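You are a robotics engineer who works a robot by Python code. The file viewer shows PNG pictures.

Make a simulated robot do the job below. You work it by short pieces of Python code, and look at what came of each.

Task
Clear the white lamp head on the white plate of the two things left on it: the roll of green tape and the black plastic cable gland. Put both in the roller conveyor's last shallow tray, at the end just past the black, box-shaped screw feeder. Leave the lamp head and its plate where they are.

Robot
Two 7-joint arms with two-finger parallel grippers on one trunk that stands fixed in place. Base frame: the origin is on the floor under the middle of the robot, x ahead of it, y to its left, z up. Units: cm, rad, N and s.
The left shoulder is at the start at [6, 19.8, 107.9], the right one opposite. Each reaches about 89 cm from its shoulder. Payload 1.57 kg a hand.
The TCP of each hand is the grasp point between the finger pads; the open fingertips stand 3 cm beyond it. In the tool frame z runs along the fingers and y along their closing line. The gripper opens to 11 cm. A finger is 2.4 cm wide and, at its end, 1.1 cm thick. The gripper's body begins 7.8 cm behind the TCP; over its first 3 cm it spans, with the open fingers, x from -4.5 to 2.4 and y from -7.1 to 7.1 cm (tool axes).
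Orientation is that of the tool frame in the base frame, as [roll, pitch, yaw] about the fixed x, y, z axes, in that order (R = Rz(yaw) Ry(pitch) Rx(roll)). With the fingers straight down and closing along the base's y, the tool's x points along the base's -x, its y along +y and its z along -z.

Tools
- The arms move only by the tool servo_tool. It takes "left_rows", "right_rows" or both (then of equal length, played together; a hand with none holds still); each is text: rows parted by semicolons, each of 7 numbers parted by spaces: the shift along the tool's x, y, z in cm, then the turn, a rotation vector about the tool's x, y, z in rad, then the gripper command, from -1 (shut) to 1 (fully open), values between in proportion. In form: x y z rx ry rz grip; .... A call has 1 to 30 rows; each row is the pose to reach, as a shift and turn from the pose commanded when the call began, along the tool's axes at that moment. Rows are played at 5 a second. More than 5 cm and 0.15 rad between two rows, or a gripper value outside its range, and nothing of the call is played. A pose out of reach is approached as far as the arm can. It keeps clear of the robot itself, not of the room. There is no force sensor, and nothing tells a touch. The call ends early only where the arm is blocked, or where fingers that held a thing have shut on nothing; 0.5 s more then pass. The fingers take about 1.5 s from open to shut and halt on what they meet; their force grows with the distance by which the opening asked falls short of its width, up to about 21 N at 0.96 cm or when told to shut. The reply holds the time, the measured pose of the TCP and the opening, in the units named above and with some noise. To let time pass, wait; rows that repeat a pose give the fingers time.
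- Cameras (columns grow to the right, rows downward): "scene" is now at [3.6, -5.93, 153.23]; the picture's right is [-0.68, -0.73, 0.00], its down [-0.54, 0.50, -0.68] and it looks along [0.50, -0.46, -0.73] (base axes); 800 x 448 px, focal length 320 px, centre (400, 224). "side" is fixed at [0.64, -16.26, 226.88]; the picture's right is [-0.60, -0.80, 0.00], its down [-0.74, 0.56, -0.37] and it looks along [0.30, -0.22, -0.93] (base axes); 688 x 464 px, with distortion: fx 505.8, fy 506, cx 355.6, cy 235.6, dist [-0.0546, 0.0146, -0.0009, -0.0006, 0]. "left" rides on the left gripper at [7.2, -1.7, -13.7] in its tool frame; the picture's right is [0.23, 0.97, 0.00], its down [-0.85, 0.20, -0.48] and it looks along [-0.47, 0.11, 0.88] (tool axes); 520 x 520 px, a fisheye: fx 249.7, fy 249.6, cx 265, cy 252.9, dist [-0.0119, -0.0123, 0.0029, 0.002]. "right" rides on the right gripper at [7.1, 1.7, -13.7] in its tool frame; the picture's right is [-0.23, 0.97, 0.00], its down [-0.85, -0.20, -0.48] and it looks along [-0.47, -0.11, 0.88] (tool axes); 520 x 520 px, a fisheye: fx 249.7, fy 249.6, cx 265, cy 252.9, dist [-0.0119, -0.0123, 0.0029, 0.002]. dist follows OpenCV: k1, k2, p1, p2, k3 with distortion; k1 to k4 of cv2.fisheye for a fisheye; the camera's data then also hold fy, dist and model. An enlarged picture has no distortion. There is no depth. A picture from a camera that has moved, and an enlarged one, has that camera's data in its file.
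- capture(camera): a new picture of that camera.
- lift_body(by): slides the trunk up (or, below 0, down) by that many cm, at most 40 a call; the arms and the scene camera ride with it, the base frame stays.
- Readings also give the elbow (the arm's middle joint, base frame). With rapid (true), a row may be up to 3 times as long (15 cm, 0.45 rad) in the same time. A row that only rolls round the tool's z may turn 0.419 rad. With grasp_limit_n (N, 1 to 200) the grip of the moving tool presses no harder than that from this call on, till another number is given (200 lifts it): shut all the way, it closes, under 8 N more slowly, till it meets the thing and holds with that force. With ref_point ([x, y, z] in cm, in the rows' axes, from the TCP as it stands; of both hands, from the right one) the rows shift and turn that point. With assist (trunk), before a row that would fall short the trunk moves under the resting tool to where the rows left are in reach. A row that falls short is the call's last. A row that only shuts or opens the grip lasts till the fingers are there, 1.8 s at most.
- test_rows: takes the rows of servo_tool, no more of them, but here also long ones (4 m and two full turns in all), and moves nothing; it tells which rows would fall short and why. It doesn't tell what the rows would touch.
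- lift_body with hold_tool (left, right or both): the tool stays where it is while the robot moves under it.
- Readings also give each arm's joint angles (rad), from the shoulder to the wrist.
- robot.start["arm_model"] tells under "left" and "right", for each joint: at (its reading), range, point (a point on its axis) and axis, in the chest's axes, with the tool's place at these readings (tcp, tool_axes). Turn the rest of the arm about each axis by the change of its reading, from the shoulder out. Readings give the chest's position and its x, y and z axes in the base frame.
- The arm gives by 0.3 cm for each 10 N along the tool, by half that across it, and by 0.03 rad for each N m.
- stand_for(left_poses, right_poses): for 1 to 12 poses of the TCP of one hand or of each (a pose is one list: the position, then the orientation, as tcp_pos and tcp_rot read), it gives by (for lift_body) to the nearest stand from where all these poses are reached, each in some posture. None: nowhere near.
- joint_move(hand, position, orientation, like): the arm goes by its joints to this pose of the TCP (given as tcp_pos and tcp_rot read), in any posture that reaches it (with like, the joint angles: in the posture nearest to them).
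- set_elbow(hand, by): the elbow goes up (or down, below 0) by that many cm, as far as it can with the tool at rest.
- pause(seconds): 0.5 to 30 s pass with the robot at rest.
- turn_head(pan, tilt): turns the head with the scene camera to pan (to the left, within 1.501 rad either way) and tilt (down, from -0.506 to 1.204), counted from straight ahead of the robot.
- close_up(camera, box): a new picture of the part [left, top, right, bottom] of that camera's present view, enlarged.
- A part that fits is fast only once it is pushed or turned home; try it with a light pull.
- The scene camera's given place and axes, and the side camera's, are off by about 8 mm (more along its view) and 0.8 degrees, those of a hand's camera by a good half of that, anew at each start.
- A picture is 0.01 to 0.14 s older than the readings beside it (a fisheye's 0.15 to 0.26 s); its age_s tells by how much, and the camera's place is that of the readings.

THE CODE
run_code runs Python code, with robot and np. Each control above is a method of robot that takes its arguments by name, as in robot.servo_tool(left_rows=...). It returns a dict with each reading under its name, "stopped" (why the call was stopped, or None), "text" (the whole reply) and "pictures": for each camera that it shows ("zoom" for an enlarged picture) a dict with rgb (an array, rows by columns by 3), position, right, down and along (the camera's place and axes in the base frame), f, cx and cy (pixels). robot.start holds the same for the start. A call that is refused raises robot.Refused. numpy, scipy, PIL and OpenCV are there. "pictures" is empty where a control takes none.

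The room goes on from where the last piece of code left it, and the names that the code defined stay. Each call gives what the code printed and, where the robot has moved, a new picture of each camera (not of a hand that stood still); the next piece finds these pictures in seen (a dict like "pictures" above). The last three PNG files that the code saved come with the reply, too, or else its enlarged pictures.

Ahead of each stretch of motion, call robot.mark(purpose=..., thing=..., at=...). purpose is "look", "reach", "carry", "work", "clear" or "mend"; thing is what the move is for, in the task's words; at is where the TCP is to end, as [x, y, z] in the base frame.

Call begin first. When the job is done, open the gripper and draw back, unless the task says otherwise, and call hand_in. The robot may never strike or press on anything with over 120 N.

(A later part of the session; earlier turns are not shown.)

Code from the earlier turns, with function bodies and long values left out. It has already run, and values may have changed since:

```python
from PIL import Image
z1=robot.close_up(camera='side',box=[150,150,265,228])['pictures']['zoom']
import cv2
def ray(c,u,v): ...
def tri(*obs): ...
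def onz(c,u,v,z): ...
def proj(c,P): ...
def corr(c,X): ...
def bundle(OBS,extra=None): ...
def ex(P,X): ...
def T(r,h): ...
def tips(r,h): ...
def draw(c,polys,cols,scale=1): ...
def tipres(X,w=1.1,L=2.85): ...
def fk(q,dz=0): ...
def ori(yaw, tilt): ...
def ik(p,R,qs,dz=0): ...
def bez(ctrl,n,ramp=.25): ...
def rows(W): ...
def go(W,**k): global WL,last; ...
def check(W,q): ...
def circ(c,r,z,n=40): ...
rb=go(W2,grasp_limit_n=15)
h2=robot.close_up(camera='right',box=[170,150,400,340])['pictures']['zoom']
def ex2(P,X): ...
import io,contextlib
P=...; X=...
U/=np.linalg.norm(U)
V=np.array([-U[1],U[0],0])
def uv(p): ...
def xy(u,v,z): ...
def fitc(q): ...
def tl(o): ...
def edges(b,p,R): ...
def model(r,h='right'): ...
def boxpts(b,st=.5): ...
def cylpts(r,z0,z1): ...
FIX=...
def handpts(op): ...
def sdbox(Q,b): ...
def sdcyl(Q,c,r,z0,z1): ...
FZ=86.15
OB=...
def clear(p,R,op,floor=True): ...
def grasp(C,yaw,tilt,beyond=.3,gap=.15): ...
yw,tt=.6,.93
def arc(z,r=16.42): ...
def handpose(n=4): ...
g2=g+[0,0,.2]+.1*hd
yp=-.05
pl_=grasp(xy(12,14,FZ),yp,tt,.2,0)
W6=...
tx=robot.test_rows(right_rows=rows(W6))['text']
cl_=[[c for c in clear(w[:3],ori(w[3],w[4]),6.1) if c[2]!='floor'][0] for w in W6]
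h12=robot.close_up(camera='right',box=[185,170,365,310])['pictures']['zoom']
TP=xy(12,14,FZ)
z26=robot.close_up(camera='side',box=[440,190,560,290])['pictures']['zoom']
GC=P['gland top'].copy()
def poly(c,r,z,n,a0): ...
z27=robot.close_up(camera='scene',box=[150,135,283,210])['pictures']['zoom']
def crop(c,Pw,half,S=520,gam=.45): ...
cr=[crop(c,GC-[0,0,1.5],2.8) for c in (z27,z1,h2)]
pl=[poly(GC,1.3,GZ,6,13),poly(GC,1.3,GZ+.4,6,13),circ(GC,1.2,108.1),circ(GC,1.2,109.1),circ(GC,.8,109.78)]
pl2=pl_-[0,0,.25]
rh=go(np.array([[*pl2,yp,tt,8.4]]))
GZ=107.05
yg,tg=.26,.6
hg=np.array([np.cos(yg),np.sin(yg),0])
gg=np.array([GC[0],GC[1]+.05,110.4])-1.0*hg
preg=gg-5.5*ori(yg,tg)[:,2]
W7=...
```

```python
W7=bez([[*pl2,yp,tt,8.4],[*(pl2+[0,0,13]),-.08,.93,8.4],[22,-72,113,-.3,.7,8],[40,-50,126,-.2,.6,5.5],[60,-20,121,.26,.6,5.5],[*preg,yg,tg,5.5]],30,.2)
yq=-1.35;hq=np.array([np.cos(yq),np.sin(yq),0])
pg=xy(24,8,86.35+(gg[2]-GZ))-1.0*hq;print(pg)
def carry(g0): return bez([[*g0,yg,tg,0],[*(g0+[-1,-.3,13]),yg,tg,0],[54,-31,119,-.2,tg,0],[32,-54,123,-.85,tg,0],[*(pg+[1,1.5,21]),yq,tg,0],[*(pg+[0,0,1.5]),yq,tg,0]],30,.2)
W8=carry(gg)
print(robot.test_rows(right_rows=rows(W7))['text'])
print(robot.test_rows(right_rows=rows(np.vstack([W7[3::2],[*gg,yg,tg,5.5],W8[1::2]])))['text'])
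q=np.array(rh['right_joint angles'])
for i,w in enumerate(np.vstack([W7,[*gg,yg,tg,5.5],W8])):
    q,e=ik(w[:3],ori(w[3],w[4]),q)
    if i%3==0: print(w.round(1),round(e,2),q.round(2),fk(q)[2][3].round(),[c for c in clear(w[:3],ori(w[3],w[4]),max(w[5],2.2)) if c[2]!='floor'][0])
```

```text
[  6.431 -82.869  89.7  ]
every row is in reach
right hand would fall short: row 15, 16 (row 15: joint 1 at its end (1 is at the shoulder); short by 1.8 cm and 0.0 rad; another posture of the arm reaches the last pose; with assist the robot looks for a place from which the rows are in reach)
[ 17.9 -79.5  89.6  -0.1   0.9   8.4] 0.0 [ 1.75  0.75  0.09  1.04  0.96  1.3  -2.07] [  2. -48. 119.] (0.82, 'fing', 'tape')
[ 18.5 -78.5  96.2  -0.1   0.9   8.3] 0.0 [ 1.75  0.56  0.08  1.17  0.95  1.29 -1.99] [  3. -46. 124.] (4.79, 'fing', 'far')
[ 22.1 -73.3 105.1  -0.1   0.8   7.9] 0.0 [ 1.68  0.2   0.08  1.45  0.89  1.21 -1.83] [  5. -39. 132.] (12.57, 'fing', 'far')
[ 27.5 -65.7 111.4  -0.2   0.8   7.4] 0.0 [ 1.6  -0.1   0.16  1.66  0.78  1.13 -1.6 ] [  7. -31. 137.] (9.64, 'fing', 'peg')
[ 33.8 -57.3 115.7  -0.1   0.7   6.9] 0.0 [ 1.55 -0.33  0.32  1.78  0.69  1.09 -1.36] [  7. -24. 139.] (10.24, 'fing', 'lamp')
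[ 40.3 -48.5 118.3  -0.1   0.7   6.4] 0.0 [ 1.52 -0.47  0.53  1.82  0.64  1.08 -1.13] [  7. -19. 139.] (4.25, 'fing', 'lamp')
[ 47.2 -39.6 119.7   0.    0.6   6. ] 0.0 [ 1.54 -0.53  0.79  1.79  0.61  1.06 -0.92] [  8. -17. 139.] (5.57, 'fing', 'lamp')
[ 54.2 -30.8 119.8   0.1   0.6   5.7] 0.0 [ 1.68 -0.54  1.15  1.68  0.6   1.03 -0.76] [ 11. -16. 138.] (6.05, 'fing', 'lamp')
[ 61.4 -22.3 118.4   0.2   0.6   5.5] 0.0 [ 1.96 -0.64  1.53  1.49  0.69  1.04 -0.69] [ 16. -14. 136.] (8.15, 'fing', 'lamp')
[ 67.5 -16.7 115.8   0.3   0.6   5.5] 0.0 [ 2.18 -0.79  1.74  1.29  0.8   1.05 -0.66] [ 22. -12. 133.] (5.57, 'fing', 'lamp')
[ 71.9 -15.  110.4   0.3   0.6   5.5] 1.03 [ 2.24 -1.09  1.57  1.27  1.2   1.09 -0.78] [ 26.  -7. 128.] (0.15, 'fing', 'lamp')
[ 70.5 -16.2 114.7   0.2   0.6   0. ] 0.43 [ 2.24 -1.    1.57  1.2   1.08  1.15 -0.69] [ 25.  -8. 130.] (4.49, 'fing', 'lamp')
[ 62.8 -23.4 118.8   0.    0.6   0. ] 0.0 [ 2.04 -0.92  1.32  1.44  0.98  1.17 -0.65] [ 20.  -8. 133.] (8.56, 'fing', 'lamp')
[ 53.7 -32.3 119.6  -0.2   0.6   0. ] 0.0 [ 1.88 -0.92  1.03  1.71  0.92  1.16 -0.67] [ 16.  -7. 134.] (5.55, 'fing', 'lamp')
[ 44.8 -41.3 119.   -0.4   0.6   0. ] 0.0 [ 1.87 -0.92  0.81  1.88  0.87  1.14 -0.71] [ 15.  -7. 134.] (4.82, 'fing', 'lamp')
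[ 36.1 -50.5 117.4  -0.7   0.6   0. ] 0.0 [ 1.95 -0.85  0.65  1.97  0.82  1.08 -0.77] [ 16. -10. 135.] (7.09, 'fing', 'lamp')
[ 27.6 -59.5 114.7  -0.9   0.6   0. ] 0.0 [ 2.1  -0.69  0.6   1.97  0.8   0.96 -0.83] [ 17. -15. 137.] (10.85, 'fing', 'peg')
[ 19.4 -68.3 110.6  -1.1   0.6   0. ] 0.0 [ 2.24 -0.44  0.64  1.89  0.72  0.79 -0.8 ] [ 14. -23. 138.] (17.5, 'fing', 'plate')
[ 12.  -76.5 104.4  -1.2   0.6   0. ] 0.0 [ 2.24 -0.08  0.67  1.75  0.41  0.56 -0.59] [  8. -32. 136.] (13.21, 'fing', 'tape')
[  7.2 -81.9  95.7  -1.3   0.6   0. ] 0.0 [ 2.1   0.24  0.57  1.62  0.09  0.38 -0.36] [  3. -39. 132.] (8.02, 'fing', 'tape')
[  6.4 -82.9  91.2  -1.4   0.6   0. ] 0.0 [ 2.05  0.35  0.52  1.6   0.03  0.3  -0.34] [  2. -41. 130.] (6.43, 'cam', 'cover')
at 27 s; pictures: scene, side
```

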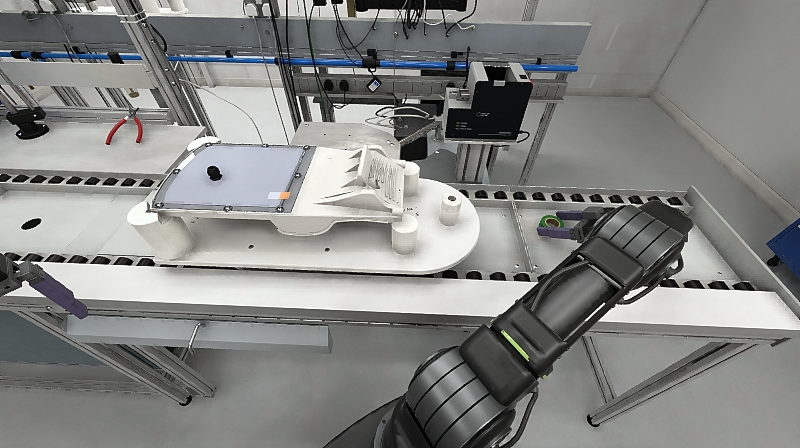

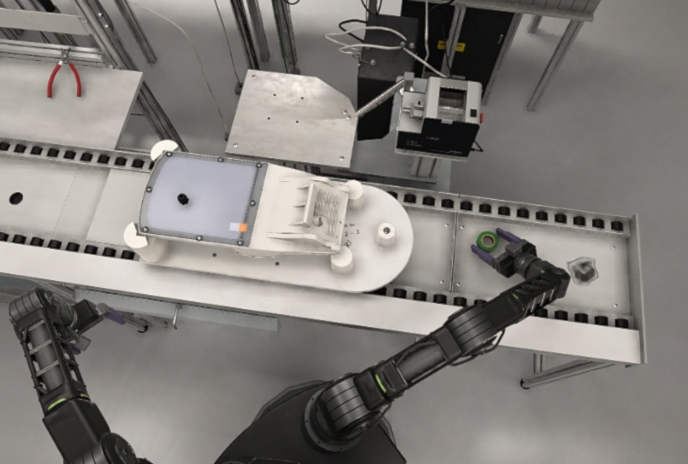

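```python
def mk(v1,v2,v3,t1=.65,t2=.55):
    return bez([[*pl2,yp,tt,8.4],[*(pl2+[0,0,13]),-.08,.93,8.4],[*xy(5,v1,113),-.3,t1,8],[*xy(-23,v2,126),-.2,t2,5.5],[*xy(-58,v3,121),.26,.6,5.5],[*preg,yg,tg,5.5]],30,.2)
print(uv(pl2),uv(preg))
for vs in ((13,10,5),(13,14,8),(14,18,10),(14,22,12)):
    W=mk(*vs);q=np.array(rh['right_joint angles']);m6=0;em=0
    for i,w in enumerate(np.vstack([W,[*gg,yg,tg,5.5]])):
        q,e=ik(w[:3],ori(w[3],w[4]),q);m6=max(m6,q[5]);em=max(em,e)
    print(vs,'vmax',max(uv(w[:3])[1] for w in W).round(1),round(em,2),round(m6,2),q.round(2),fk(q)[2][3].round())
    print(robot.test_rows(right_rows=rows(np.vstack([W[3::2],[*gg,yg,tg,5.5],W8[1::2]])))['text'])
print(uv([49.5,-75.3,119]),uv([39.6,-85.6,119]))
```

```text
[12.999 12.898 89.055] [-68.131   3.825 114.939]
(13, 10, 5) vmax 12.9 1.03 1.3 [ 2.24 -1.09  1.57  1.27  1.2   1.09 -0.78] [ 26.  -7. 128.]
right hand would fall short: row 15, 16 (row 15: joint 1 at its end (1 is at the shoulder); short by 1.8 cm and 0.0 rad; another posture of the arm reaches the last pose; with assist the robot looks for a place from which the rows are in reach)
(13, 14, 8) vmax 12.9 0.0 1.3 [ 0.33  0.72  0.87  1.2  -0.99  1.03  0.25] [ 28. -32. 127.]
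every row is in reach
(14, 18, 10) vmax 14.2 0.0 1.3 [ 0.28  0.68  0.77  1.2  -0.9   0.99  0.22] [ 27. -31. 128.]
every row is in reach
(14, 22, 12) vmax 15.7 0.0 1.3 [ 0.24  0.66  0.68  1.2  -0.83  0.97  0.2 ] [ 27. -30. 128.]
every row is in reach
[-12.374  32.209 119.   ] [  1.909  32.511 119.   ]
at 27 s; pictures: scene, side
```

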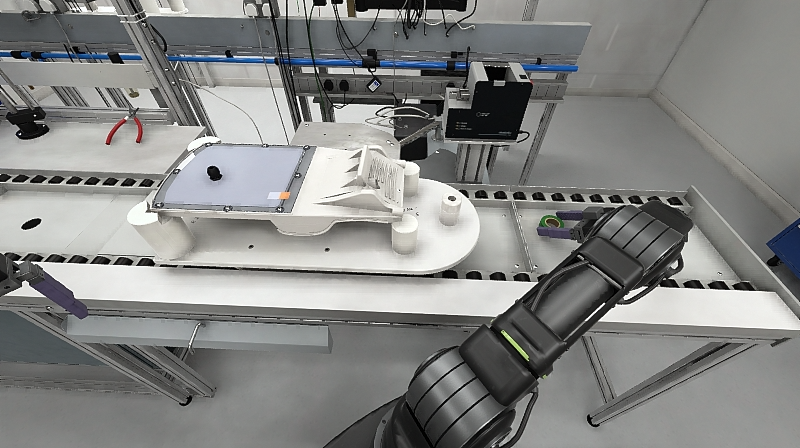

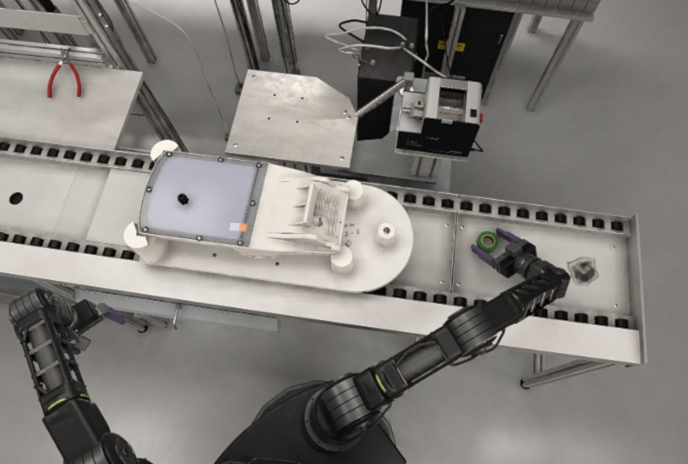

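```python
W7=mk(14,22,12)
OB['feeder']=lambda Q:sdbox(Q,[(-20,4),(30,50),(85,121)])
cl_=[[c for c in clear(w[:3],ori(w[3],w[4]),w[5]) if c[2]!='floor'][0] for w in W7];print(cl_)
tx=robot.test_rows(right_rows=rows(W7))['text'];print(tx)
assert 'every row' in tx and min(cl_[3:])[0]>3
robot.mark(purpose='reach',thing='black plastic cable gland',at=gg.round(1).tolist())
ri=go(W7)
h13=robot.close_up(camera='right',box=[195,150,355,290])['pictures']['zoom'];h13['cam']='right'
plg=[poly(GC,1.3,GZ,6,13),circ(GC,.8,109.78)]
Image.fromarray(draw(h13,plg+tips(ri,'right'),[(corr(h13,X),(255,0,0))],2)).save('a.png')
```

```text
[(0.83, 'fing', 'tape'), (0.81, 'fing', 'tape'), (2.39, 'fing', 'tape'), (4.44, 'fing', 'far'), (6.67, 'fing', 'far'), (9.31, 'fing', 'far'), (11.09, 'fing', 'feeder'), (10.18, 'fing', 'feeder'), (9.89, 'fing', 'feeder'), (9.66, 'fing', 'feeder'), (9.5, 'fing', 'feeder'), (9.39, 'fing', 'feeder'), (9.36, 'fing', 'feeder'), (7.06, 'fing', 'lamp'), (4.92, 'fing', 'lamp'), (4.45, 'fing', 'lamp'), (5.0, 'fing', 'lamp'), (5.4, 'fing', 'lamp'), (5.65, 'fing', 'lamp'), (5.75, 'fing', 'lamp'), (5.71, 'fing', 'lamp'), (6.5, 'fing', 'lamp'), (8.91, 'fing', 'lamp'), (8.56, 'fing', 'lamp'), (7.88, 'fing', 'lamp'), (7.07, 'fing', 'lamp'), (6.21, 'fing', 'lamp'), (5.44, 'fing', 'lamp'), (4.88, 'fing', 'lamp'), (4.69, 'fing', 'lamp')]
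every row is in reach
t: 33.9
left_tcp_pos: [54.96, 19.72, 108.59]
left_tcp_rot: [3.141, 0.0, -3.141]
left_opening: 11.04
left_joint angles: [-0.606, 0.48, -0.62, 1.351, -0.08, 1.403, 0.054]
left_elbow: [20.94, 21.53, 135.09]
right_tcp_pos: [68.66, -15.65, 115.08]
right_tcp_rot: [3.14, 0.601, -2.884]
right_opening: 5.61
right_joint angles: [0.309, 0.546, 0.789, 1.257, -0.812, 1.042, 0.208]
right_elbow: [23.91, -31.23, 130.29]
right joints allow a turn about the tool's z of: [2.967, -3.316]
trunk travel left (down, up): [-52.7, 6.3]
chest position: [0.11, -0.03, 108.02]
chest axes: [[1.0, 0.0, -0.002], [0.0, 1.0, 0.0002], [0.002, -0.0002, 1.0]]
head pan, tilt: [-0.747, 0.822]
err [-0.276  0.18   0.141] [ 0.002 -0.001 -0.002]
at 34 s; pictures: scene, right, side, a.png
```

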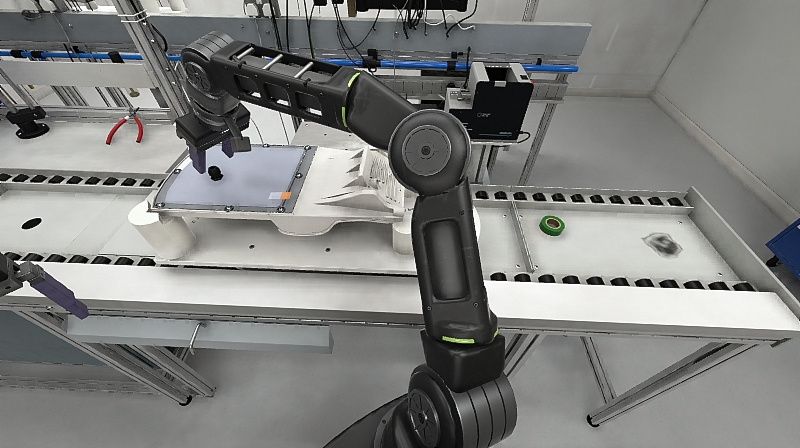

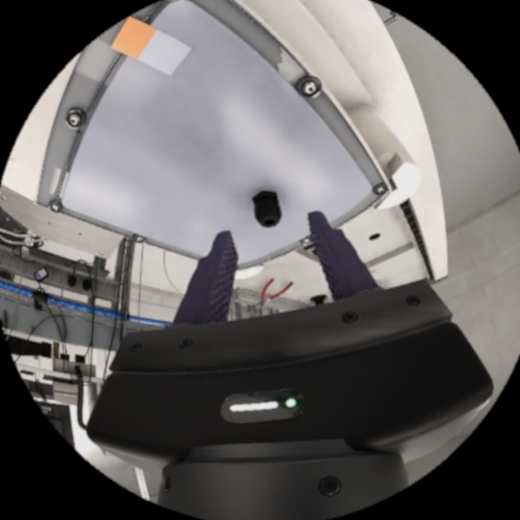

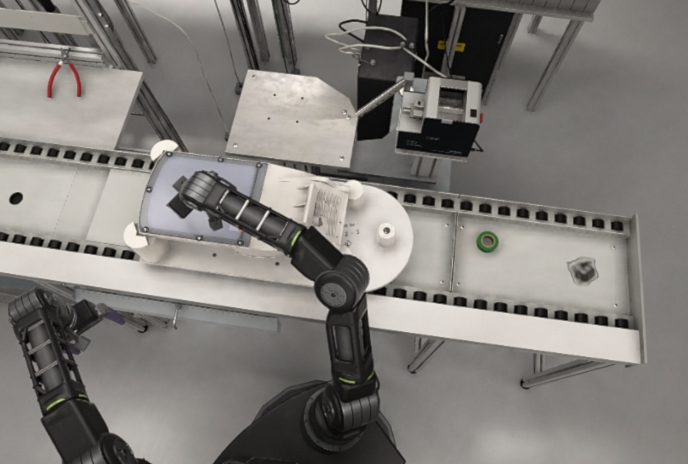

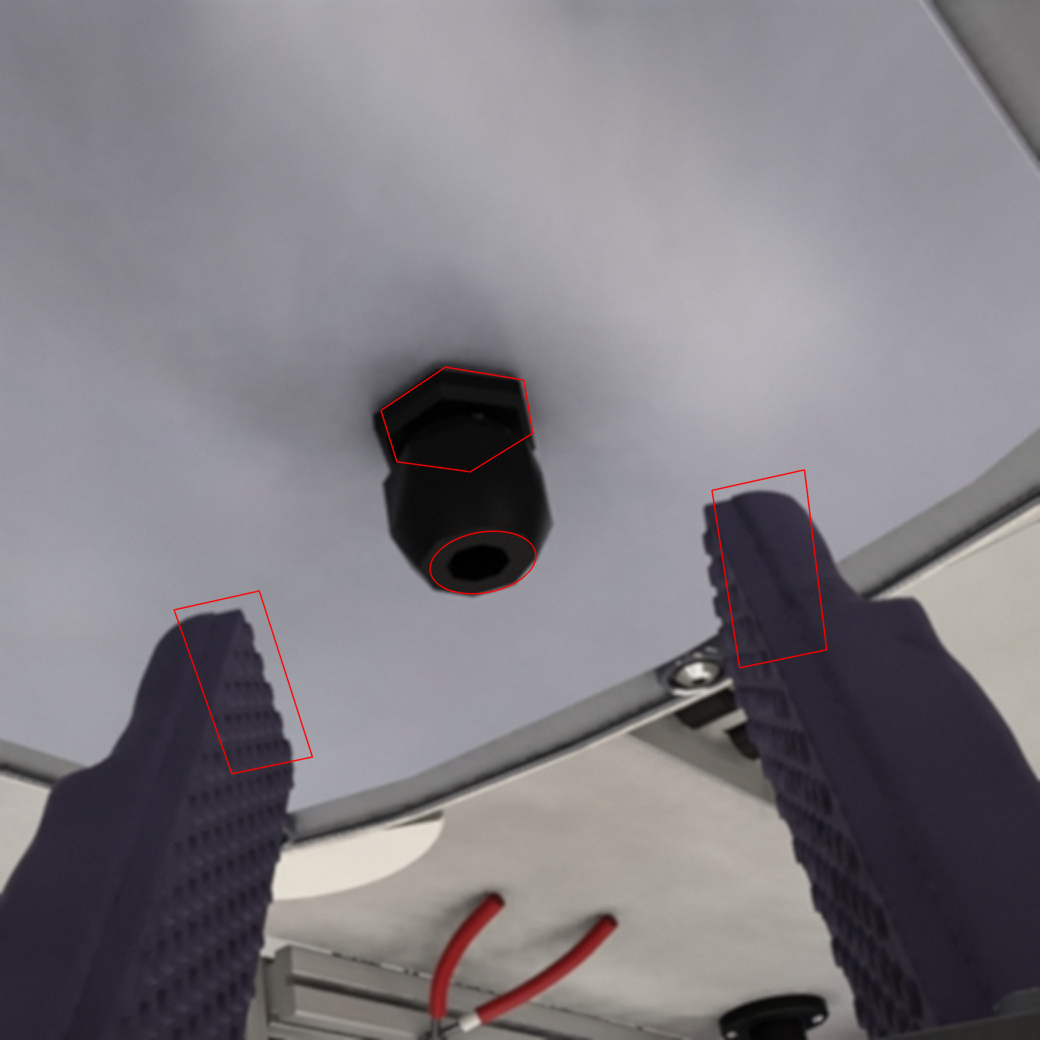

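```python
gg2=gg+[.2,-.12,-.08]
W=bez([WL,[*gg2,yg,tg,5.0]],5,.45)
robot.mark(purpose='reach',thing='black plastic cable gland',at=gg2.round(1).tolist())
rj=go(W)
h14=robot.close_up(camera='right',box=[195,170,355,310])['pictures']['zoom'];h14['cam']='right'
Image.fromarray(draw(h14,plg+tips(rj,'right'),[(corr(h14,X),(255,0,0))],2)).save('a.png')
z28=robot.close_up(camera='scene',box=[150,125,283,200])['pictures']['zoom'];z28['cam']='scene'
Image.fromarray(draw(z28,plg+tips(rj,'right'),[(corr(z28,X),(255,0,0))],1.5)).save('b.png')
```

```text
t: 35.6
left_tcp_pos: [54.85, 19.88, 108.53]
left_tcp_rot: [3.141, 0.0, -3.141]
left_opening: 11.04
left_joint angles: [-0.606, 0.48, -0.62, 1.351, -0.08, 1.403, 0.054]
left_elbow: [21.03, 21.25, 135.04]
right_tcp_pos: [72.11, -15.27, 110.44]
right_tcp_rot: [-3.134, 0.604, -2.88]
right_opening: 4.96
right_joint angles: [0.262, 0.667, 0.726, 1.196, -0.873, 0.979, 0.213]
right_elbow: [27.39, -30.61, 127.89]
right joints allow a turn about the tool's z of: [2.967, -3.316]
trunk travel left (down, up): [-52.7, 6.3]
chest position: [0.13, -0.03, 108.02]
chest axes: [[1.0, 0.0, -0.0022], [0.0, 1.0, 0.0002], [0.0022, -0.0002, 1.0]]
head pan, tilt: [-0.747, 0.822]
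err [-0.027 -0.118  0.12 ] [-0.005 -0.005 -0.003]
at 36 s; pictures: scene, right, side, a.png, b.png
```

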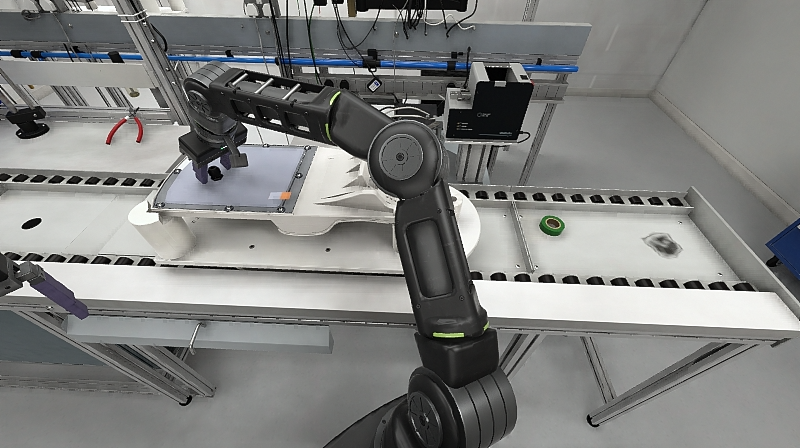

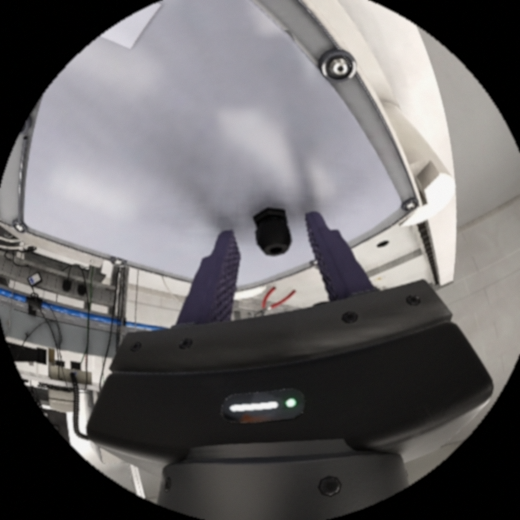

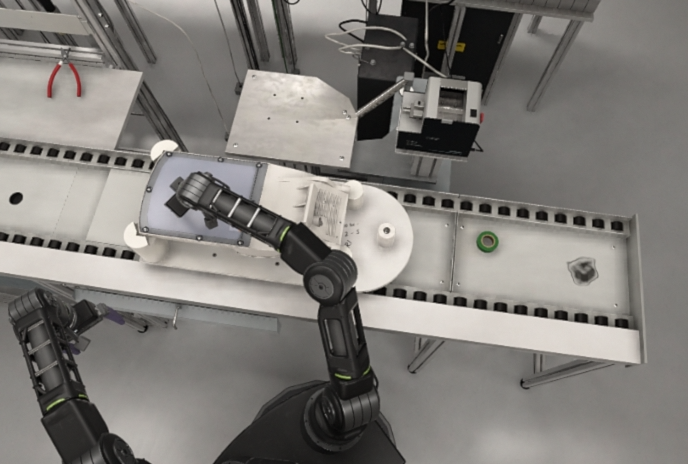

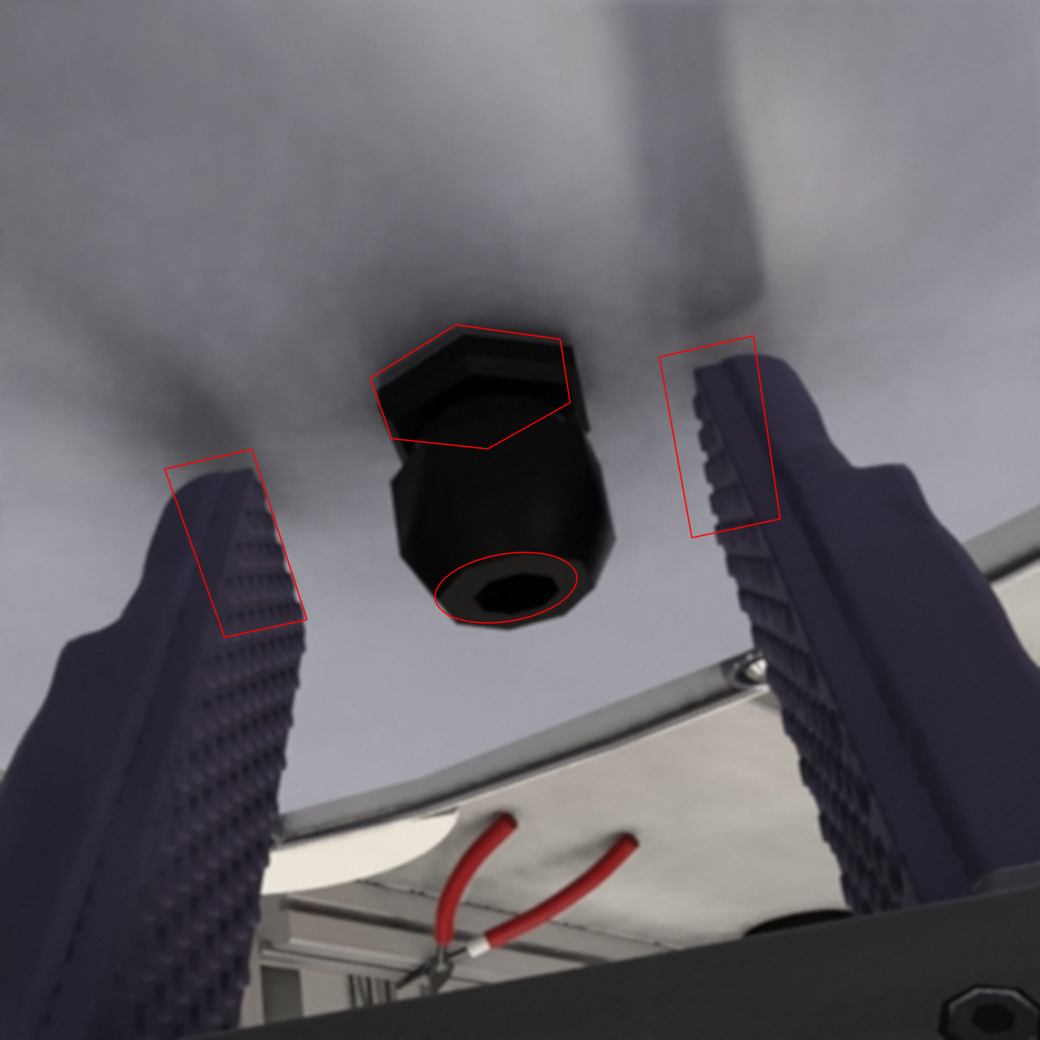

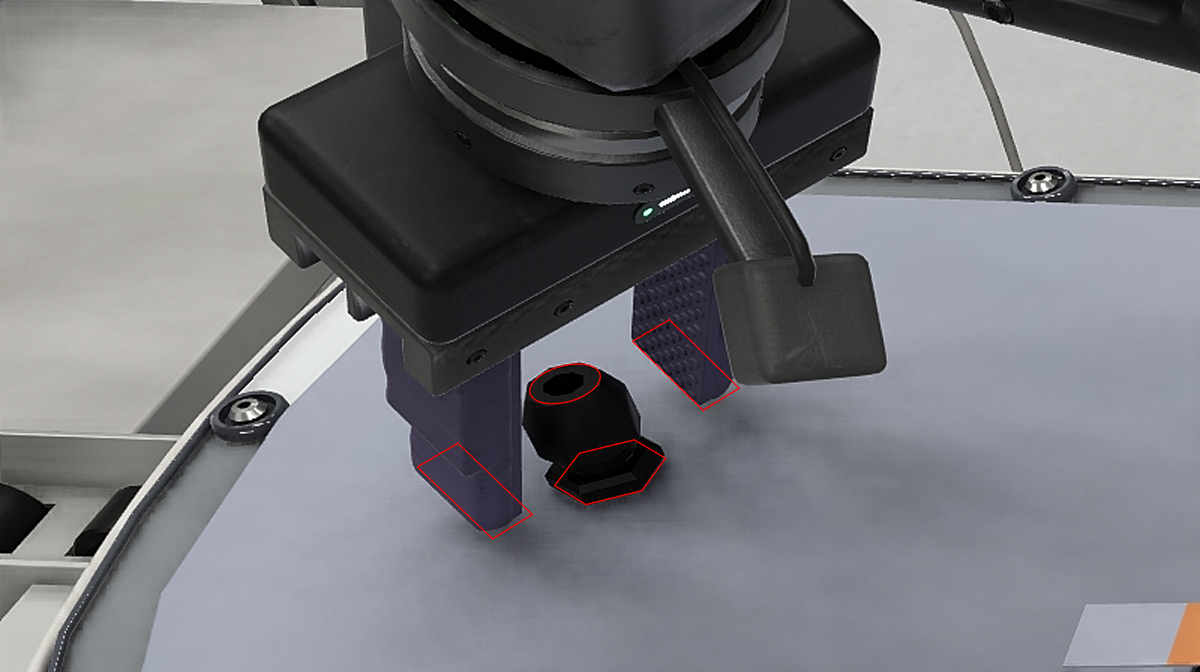

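```python
rk=go(np.array([[*gg2,yg,tg,0]]))
h15=robot.close_up(camera='right',box=[195,170,355,310])['pictures']['zoom'];h15['cam']='right'
z29=robot.close_up(camera='scene',box=[150,125,283,200])['pictures']['zoom']
W8=carry(gg2)
print(robot.test_rows(right_rows=rows(W8))['text'])
print([[c for c in clear(w[:3],ori(w[3],w[4]),2.2) if c[2]!='floor'][0] for w in W8])
print(clear(pg,ori(yq,tg),5)[:4])
```

```text
t: 36.4
left_tcp_pos: [54.85, 19.88, 108.53]
left_tcp_rot: [3.141, 0.0, -3.141]
left_opening: 11.04
left_joint angles: [-0.606, 0.48, -0.62, 1.351, -0.08, 1.403, 0.054]
left_elbow: [21.03, 21.25, 135.04]
right_tcp_pos: [72.12, -15.27, 110.45]
right_tcp_rot: [-3.137, 0.602, -2.882]
right_opening: 2.57
right_joint angles: [0.26, 0.668, 0.726, 1.192, -0.871, 0.983, 0.211]
right_elbow: [27.32, -30.24, 127.96]
right joints allow a turn about the tool's z of: [2.967, -3.316]
trunk travel left (down, up): [-52.7, 6.3]
chest position: [0.13, -0.03, 108.02]
chest axes: [[1.0, 0.0, -0.0022], [0.0, 1.0, 0.0002], [0.0022, -0.0002, 1.0]]
head pan, tilt: [-0.747, 0.822]
err [-0.017 -0.118  0.13 ] [-0.003 -0.003 -0.003]
every row is in reach
[(0.64, 'fing', 'lamp'), (2.23, 'fing', 'lamp'), (4.41, 'fing', 'lamp'), (6.35, 'fing', 'lamp'), (7.68, 'fing', 'lamp'), (8.5, 'fing', 'lamp'), (8.97, 'fing', 'lamp'), (7.81, 'fing', 'lamp'), (5.54, 'fing', 'lamp'), (5.3, 'fing', 'lamp'), (5.1, 'fing', 'lamp'), (4.8, 'fing', 'lamp'), (4.39, 'fing', 'lamp'), (4.38, 'fing', 'lamp'), (7.06, 'fing', 'lamp'), (10.77, 'fing', 'lamp'), (10.5, 'fing', 'peg'), (10.84, 'fing', 'peg'), (12.57, 'fing', 'peg'), (15.22, 'fing', 'peg'), (17.49, 'fing', 'plate'), (16.91, 'fing', 'div'), (15.71, 'fing', 'tape'), (13.21, 'fing', 'tape'), (10.86, 'fing', 'tape'), (9.03, 'fing', 'tape'), (8.02, 'fing', 'tape'),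 (7.71, 'fing', 'tape'), (6.91, 'cam', 'cover'), (6.43, 'cam', 'cover')]
[(0.4, 'fing', 'floor'), (5.05, 'cam', 'cover'), (5.6, 'cam', 'rail'), (5.64, 'body', 'rail')]
at 36 s; pictures: scene, right, side, 101_zoom.png, 102_zoom.png
```

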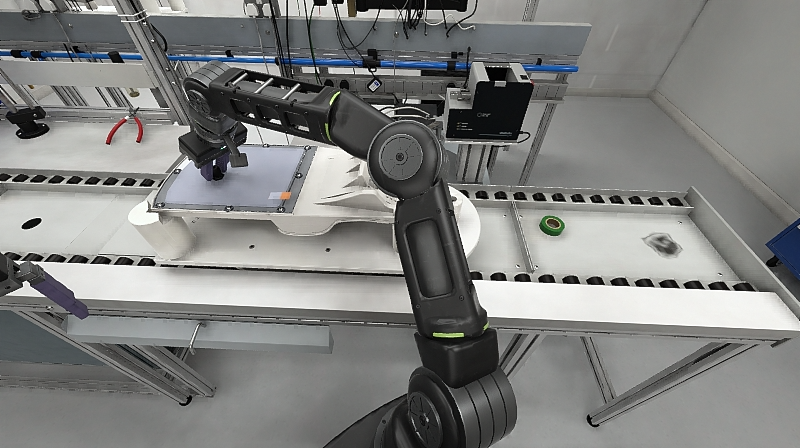

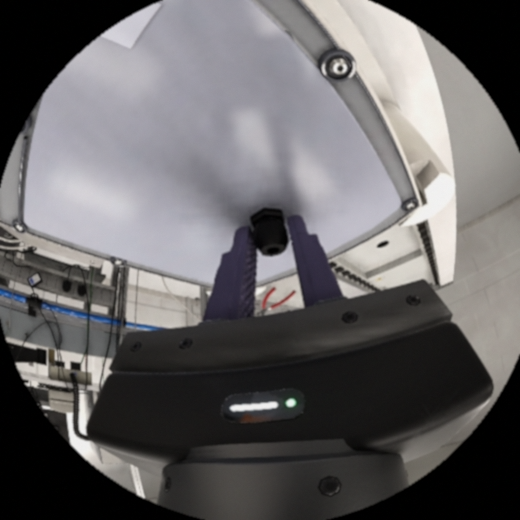

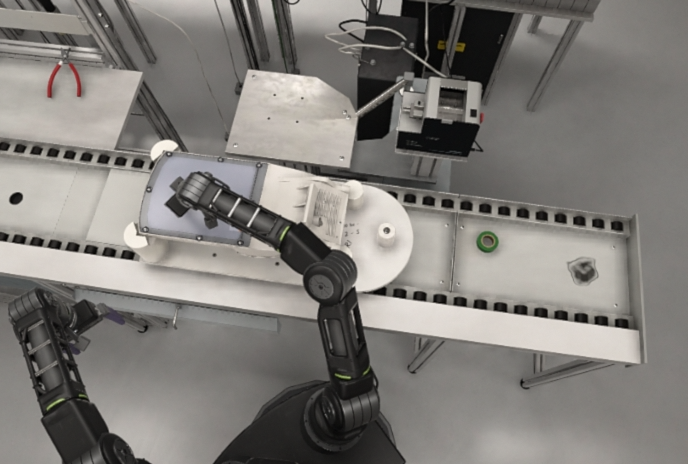

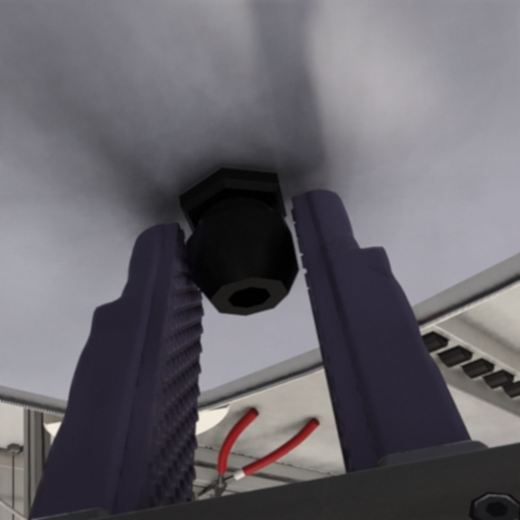

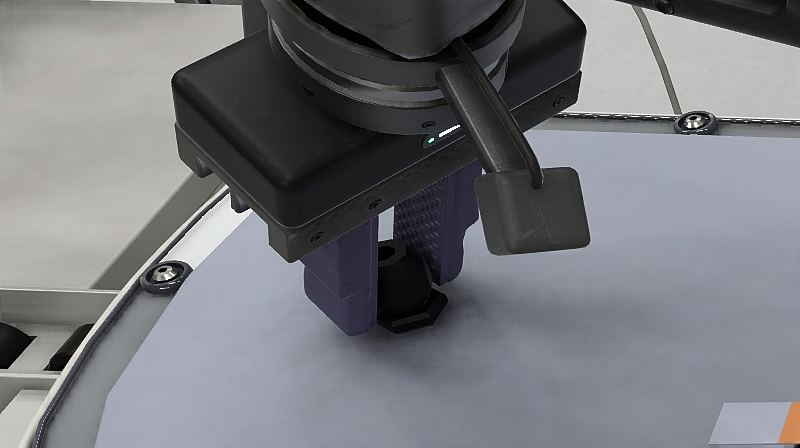

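```python
r=robot.pause(seconds=.5);print(r['right_opening'],r['right_tcp_pos'])
h16=robot.close_up(camera='right',box=[225,190,320,275])['pictures']['zoom'];h16['cam']='right'
Image.fromarray(cv2.resize((255*(h16['rgb']/255.)**.55).astype(np.uint8),None,fx=1.6,fy=1.6,interpolation=cv2.INTER_CUBIC)).save('a.png')
```

```text
2.57 [72.12, -15.27, 110.46]
at 37 s; pictures: scene, side, a.png
```

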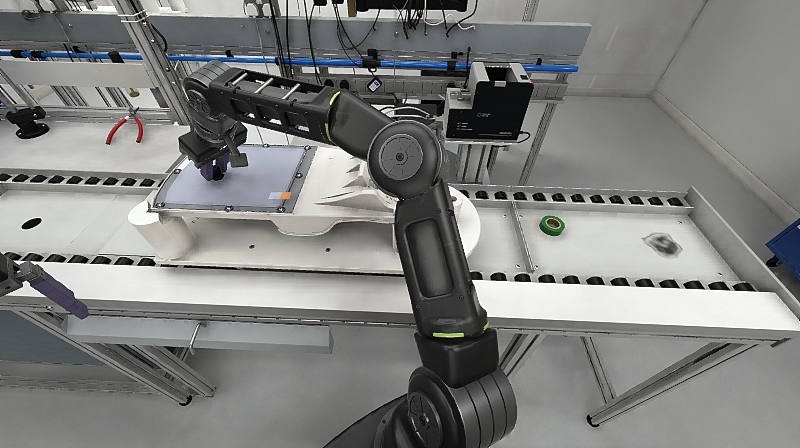

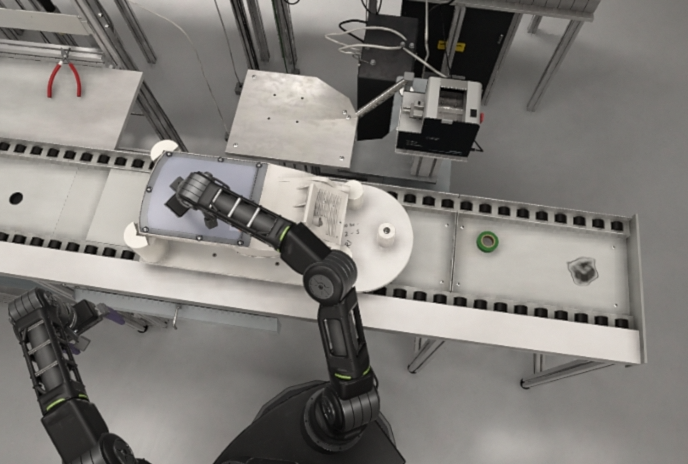

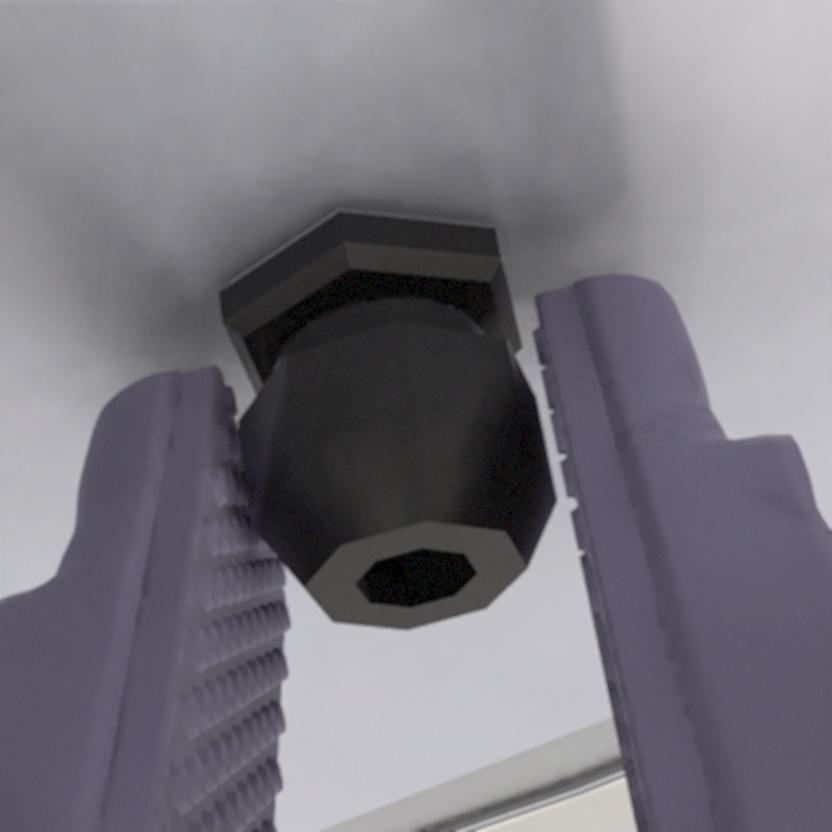

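```python
robot.mark(purpose='carry',thing='black plastic cable gland',at=pg.round(1).tolist())
up=gg2+[-.3,-.1,2.5]
rl=go(bez([WL,[*up,yg,tg,0]],3,.45))
h17=robot.close_up(camera='right',box=[225,190,320,275])['pictures']['zoom'];h17['cam']='right'
gm=lambda c:(255*(c['rgb']/255.)**.55).astype(np.uint8)
Image.fromarray(np.hstack([gm(h16),gm(h17)])).save('a.png')
```

```text
t: 37.9
left_tcp_pos: [54.85, 19.88, 108.53]
left_tcp_rot: [3.141, 0.0, -3.141]
left_opening: 11.04
left_joint angles: [-0.606, 0.48, -0.62, 1.351, -0.08, 1.403, 0.054]
left_elbow: [21.03, 21.25, 135.04]
right_tcp_pos: [71.74, -15.06, 112.88]
right_tcp_rot: [-3.137, 0.602, -2.882]
right_opening: 2.57
right_joint angles: [0.237, 0.656, 0.733, 1.143, -0.853, 1.038, 0.192]
right_elbow: [26.81, -30.24, 128.35]
right joints allow a turn about the tool's z of: [2.967, -3.316]
trunk travel left (down, up): [-52.7, 6.3]
chest position: [0.13, -0.03, 108.02]
chest axes: [[1.0, 0.0, -0.0022], [0.0, 1.0, 0.0002], [0.0022, -0.0002, 1.0]]
head pan, tilt: [-0.747, 0.822]
err [-0.097  0.192  0.06 ] [-0.003 -0.003 -0.003]
at 38 s; pictures: scene, right, side, a.png
```

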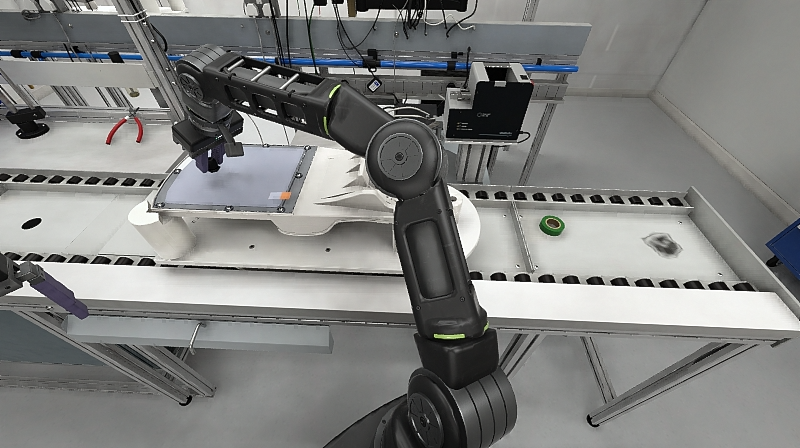

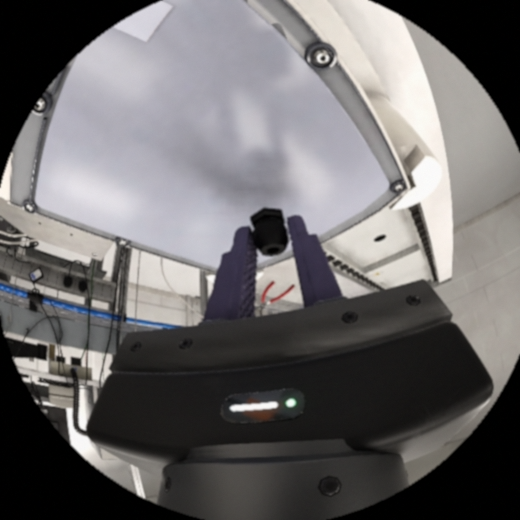

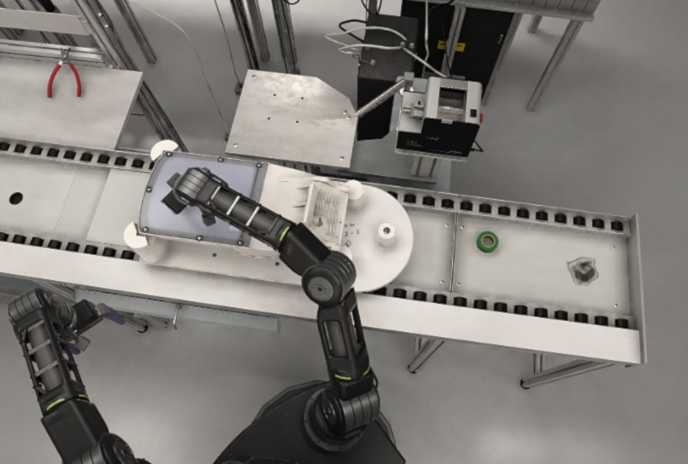

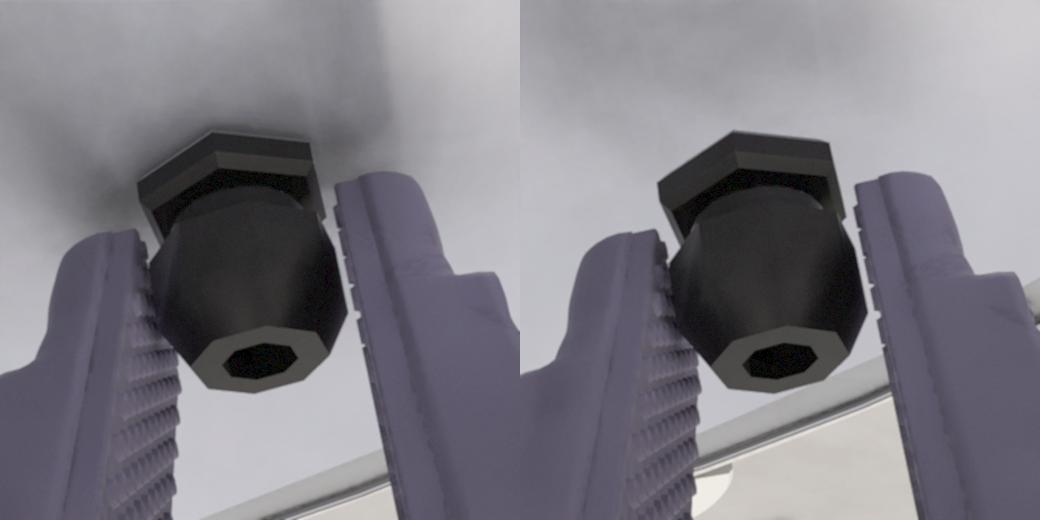

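```python
W8=bez([[*up,yg,tg,0],[*(up+[-2,-1,9.5]),yg-.02,tg,0],[54,-31,119.5,-.2,tg,0],[32,-54,123,-.85,tg,0],[*(pg+[1,1.5,21]),yq,tg,0],[*(pg+[0,0,1.0]),yq,tg,0]],30,.2)
tx=robot.test_rows(right_rows=rows(W8))['text'];print(tx)
cl_=[[c for c in clear(w[:3],ori(w[3],w[4]),2.6) if c[2]!='floor'][0] for w in W8];print(min(cl_[2:]))
assert 'every row' in tx and min(cl_[2:])[0]>3.5
robot.mark(purpose='carry',thing='black plastic cable gland',at=pg.round(1).tolist())
rm=go(W8)
h18=robot.close_up(camera='right',box=[225,190,320,275])['pictures']['zoom'];h18['cam']='right'
Image.fromarray(np.hstack([gm(h16),gm(h18)])).save('a.png')
h19=robot.close_up(camera='right',box=[60,130,330,330])['pictures']['zoom'];h19['cam']='right'
pl=[circ(P[k][:2],.6,P[k][2],12) for k in ('tray far','tray near','stain')]
Image.fromarray(draw(h19,pl,[(corr(h19,X),(255,0,0))],2)).save('b.png')
```

```text
every row is in reach
(4.34, 'fing', 'lamp')
t: 44.4
left_tcp_pos: [54.9, 19.71, 108.6]
left_tcp_rot: [3.14, 0.0, -3.141]
left_opening: 11.04
left_joint angles: [-0.602, 0.485, -0.618, 1.344, -0.077, 1.407, 0.052]
left_elbow: [21.36, 21.29, 134.33]
right_tcp_pos: [6.2, -82.86, 90.78]
right_tcp_rot: [3.139, 0.598, 1.793]
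right_opening: 2.54
right_joint angles: [1.143, 0.367, -0.618, 1.611, 1.009, 0.447, -1.061]
right_elbow: [9.77, -41.81, 129.27]
right joints allow a turn about the tool's z of: [4.189, -2.967]
trunk travel left (down, up): [-52.7, 6.3]
chest position: [0.02, -0.21, 107.93]
chest axes: [[1.0, 0.0, -0.0009], [0.0, 1.0, 0.0013], [0.0009, -0.0013, 1.0]]
head pan, tilt: [-0.747, 0.822]
err [-0.231  0.009  0.08 ] [ 0.002 -0.002  0.003]
at 44 s; pictures: scene, right, side, a.png, b.png
```

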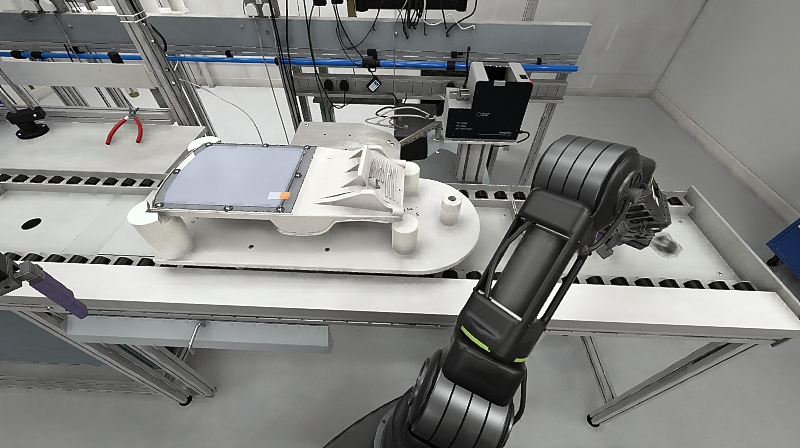

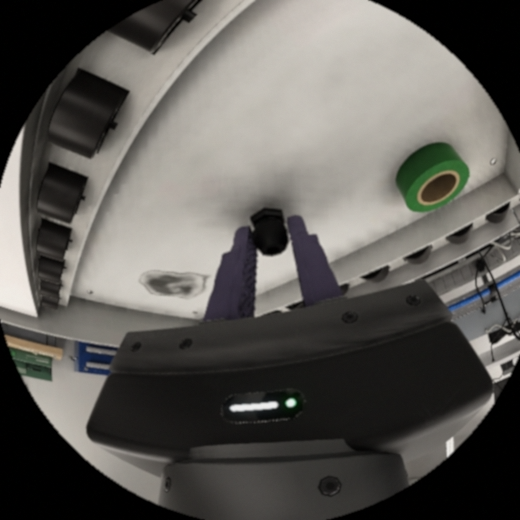

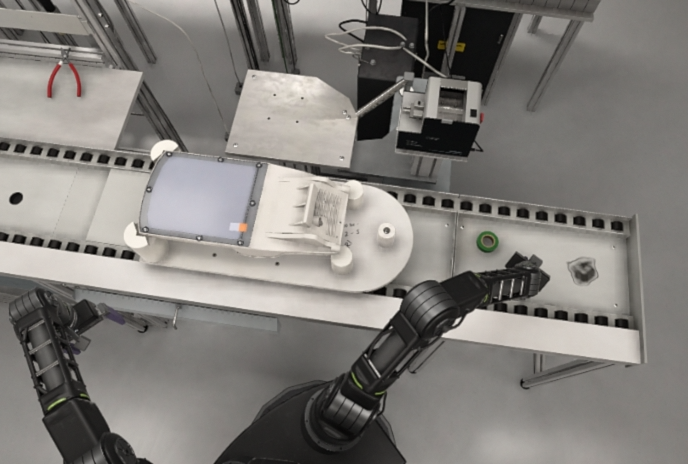

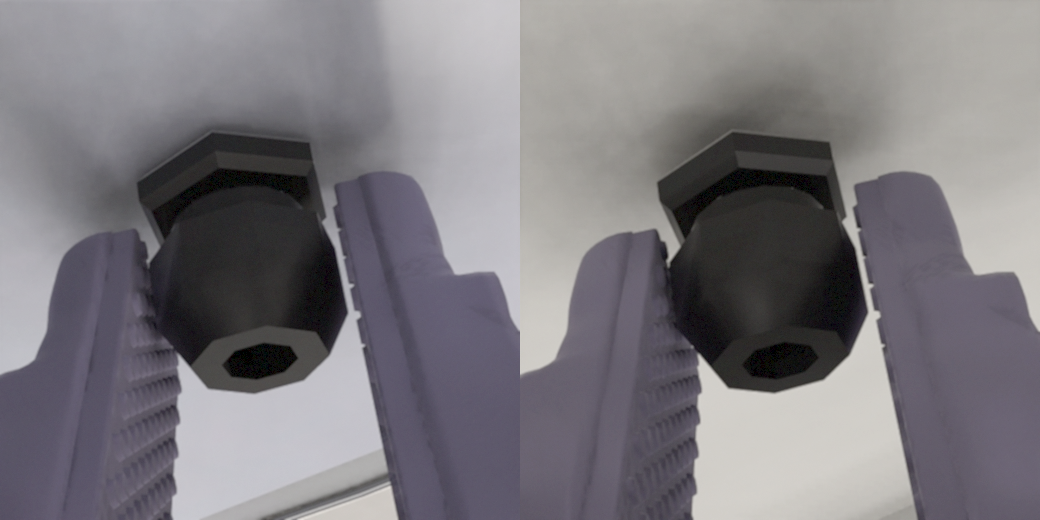

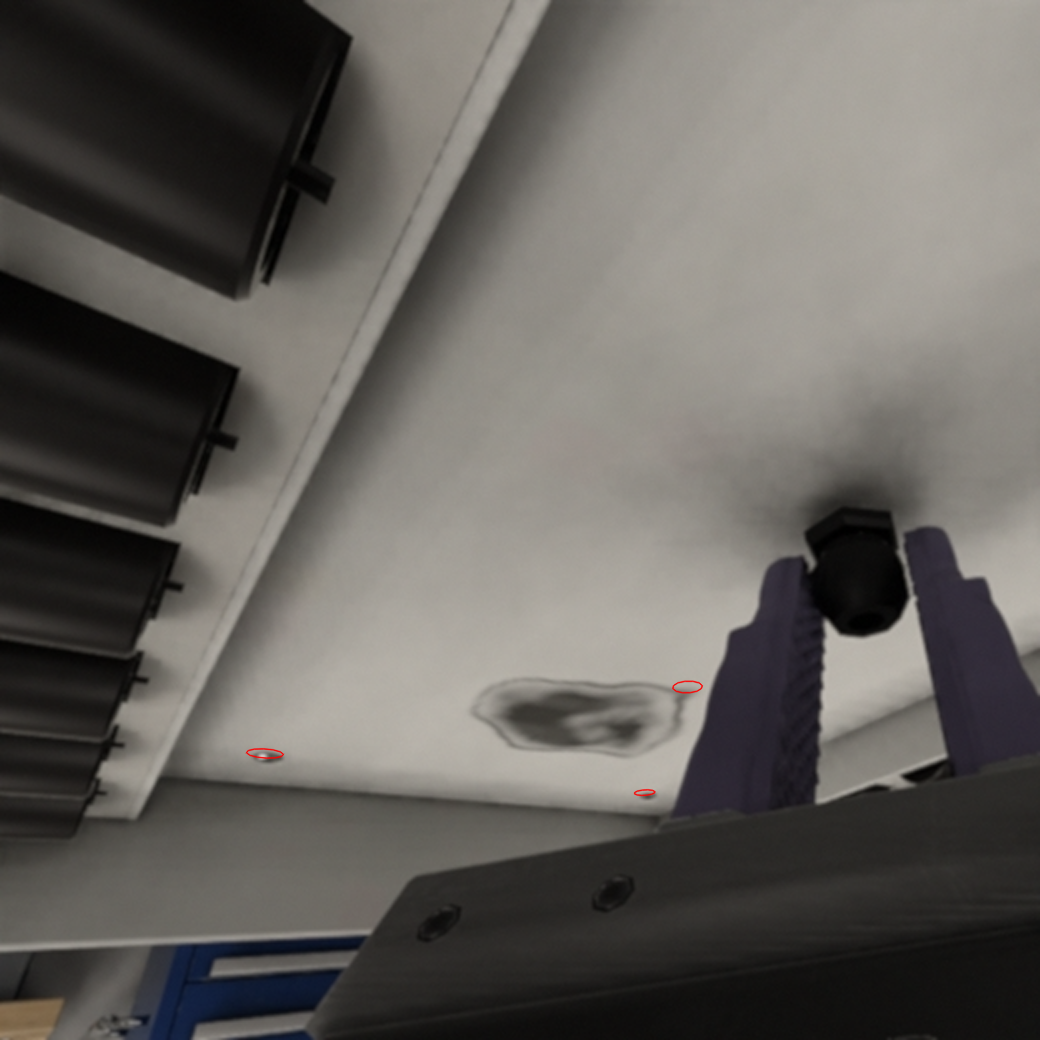

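```python
pg2=pg-[0,0,.03]
rn=go(bez([WL,[*pg2,yq,tg,0]],3,.45))
h20=robot.close_up(camera='right',box=[225,190,320,275])['pictures']['zoom'];h20['cam']='right'
Image.fromarray(np.hstack([gm(h16),gm(h20)])).save('a.png')
```

```text
t: 45.2
left_tcp_pos: [54.91, 19.76, 108.6]
left_tcp_rot: [3.141, 0.0, -3.141]
left_opening: 11.04
left_joint angles: [-0.602, 0.485, -0.618, 1.344, -0.077, 1.407, 0.052]
left_elbow: [21.19, 21.35, 134.94]
right_tcp_pos: [6.16, -82.88, 90.04]
right_tcp_rot: [3.14, 0.604, 1.793]
right_opening: 2.54
right_joint angles: [1.164, 0.379, -0.592, 1.616, 1.049, 0.431, -1.103]
right_elbow: [9.72, -42.18, 128.8]
right joints allow a turn about the tool's z of: [4.189, -2.967]
trunk travel left (down, up): [-52.7, 6.3]
chest position: [0.13, -0.04, 107.77]
chest axes: [[1.0, 0.0001, -0.001], [-0.0001, 1.0, 0.0007], [0.001, -0.0007, 1.0]]
head pan, tilt: [-0.747, 0.822]
err [-0.271 -0.011  0.37 ] [-0.004 -0.002  0.002]
at 45 s; pictures: scene, right, side, a.png
```

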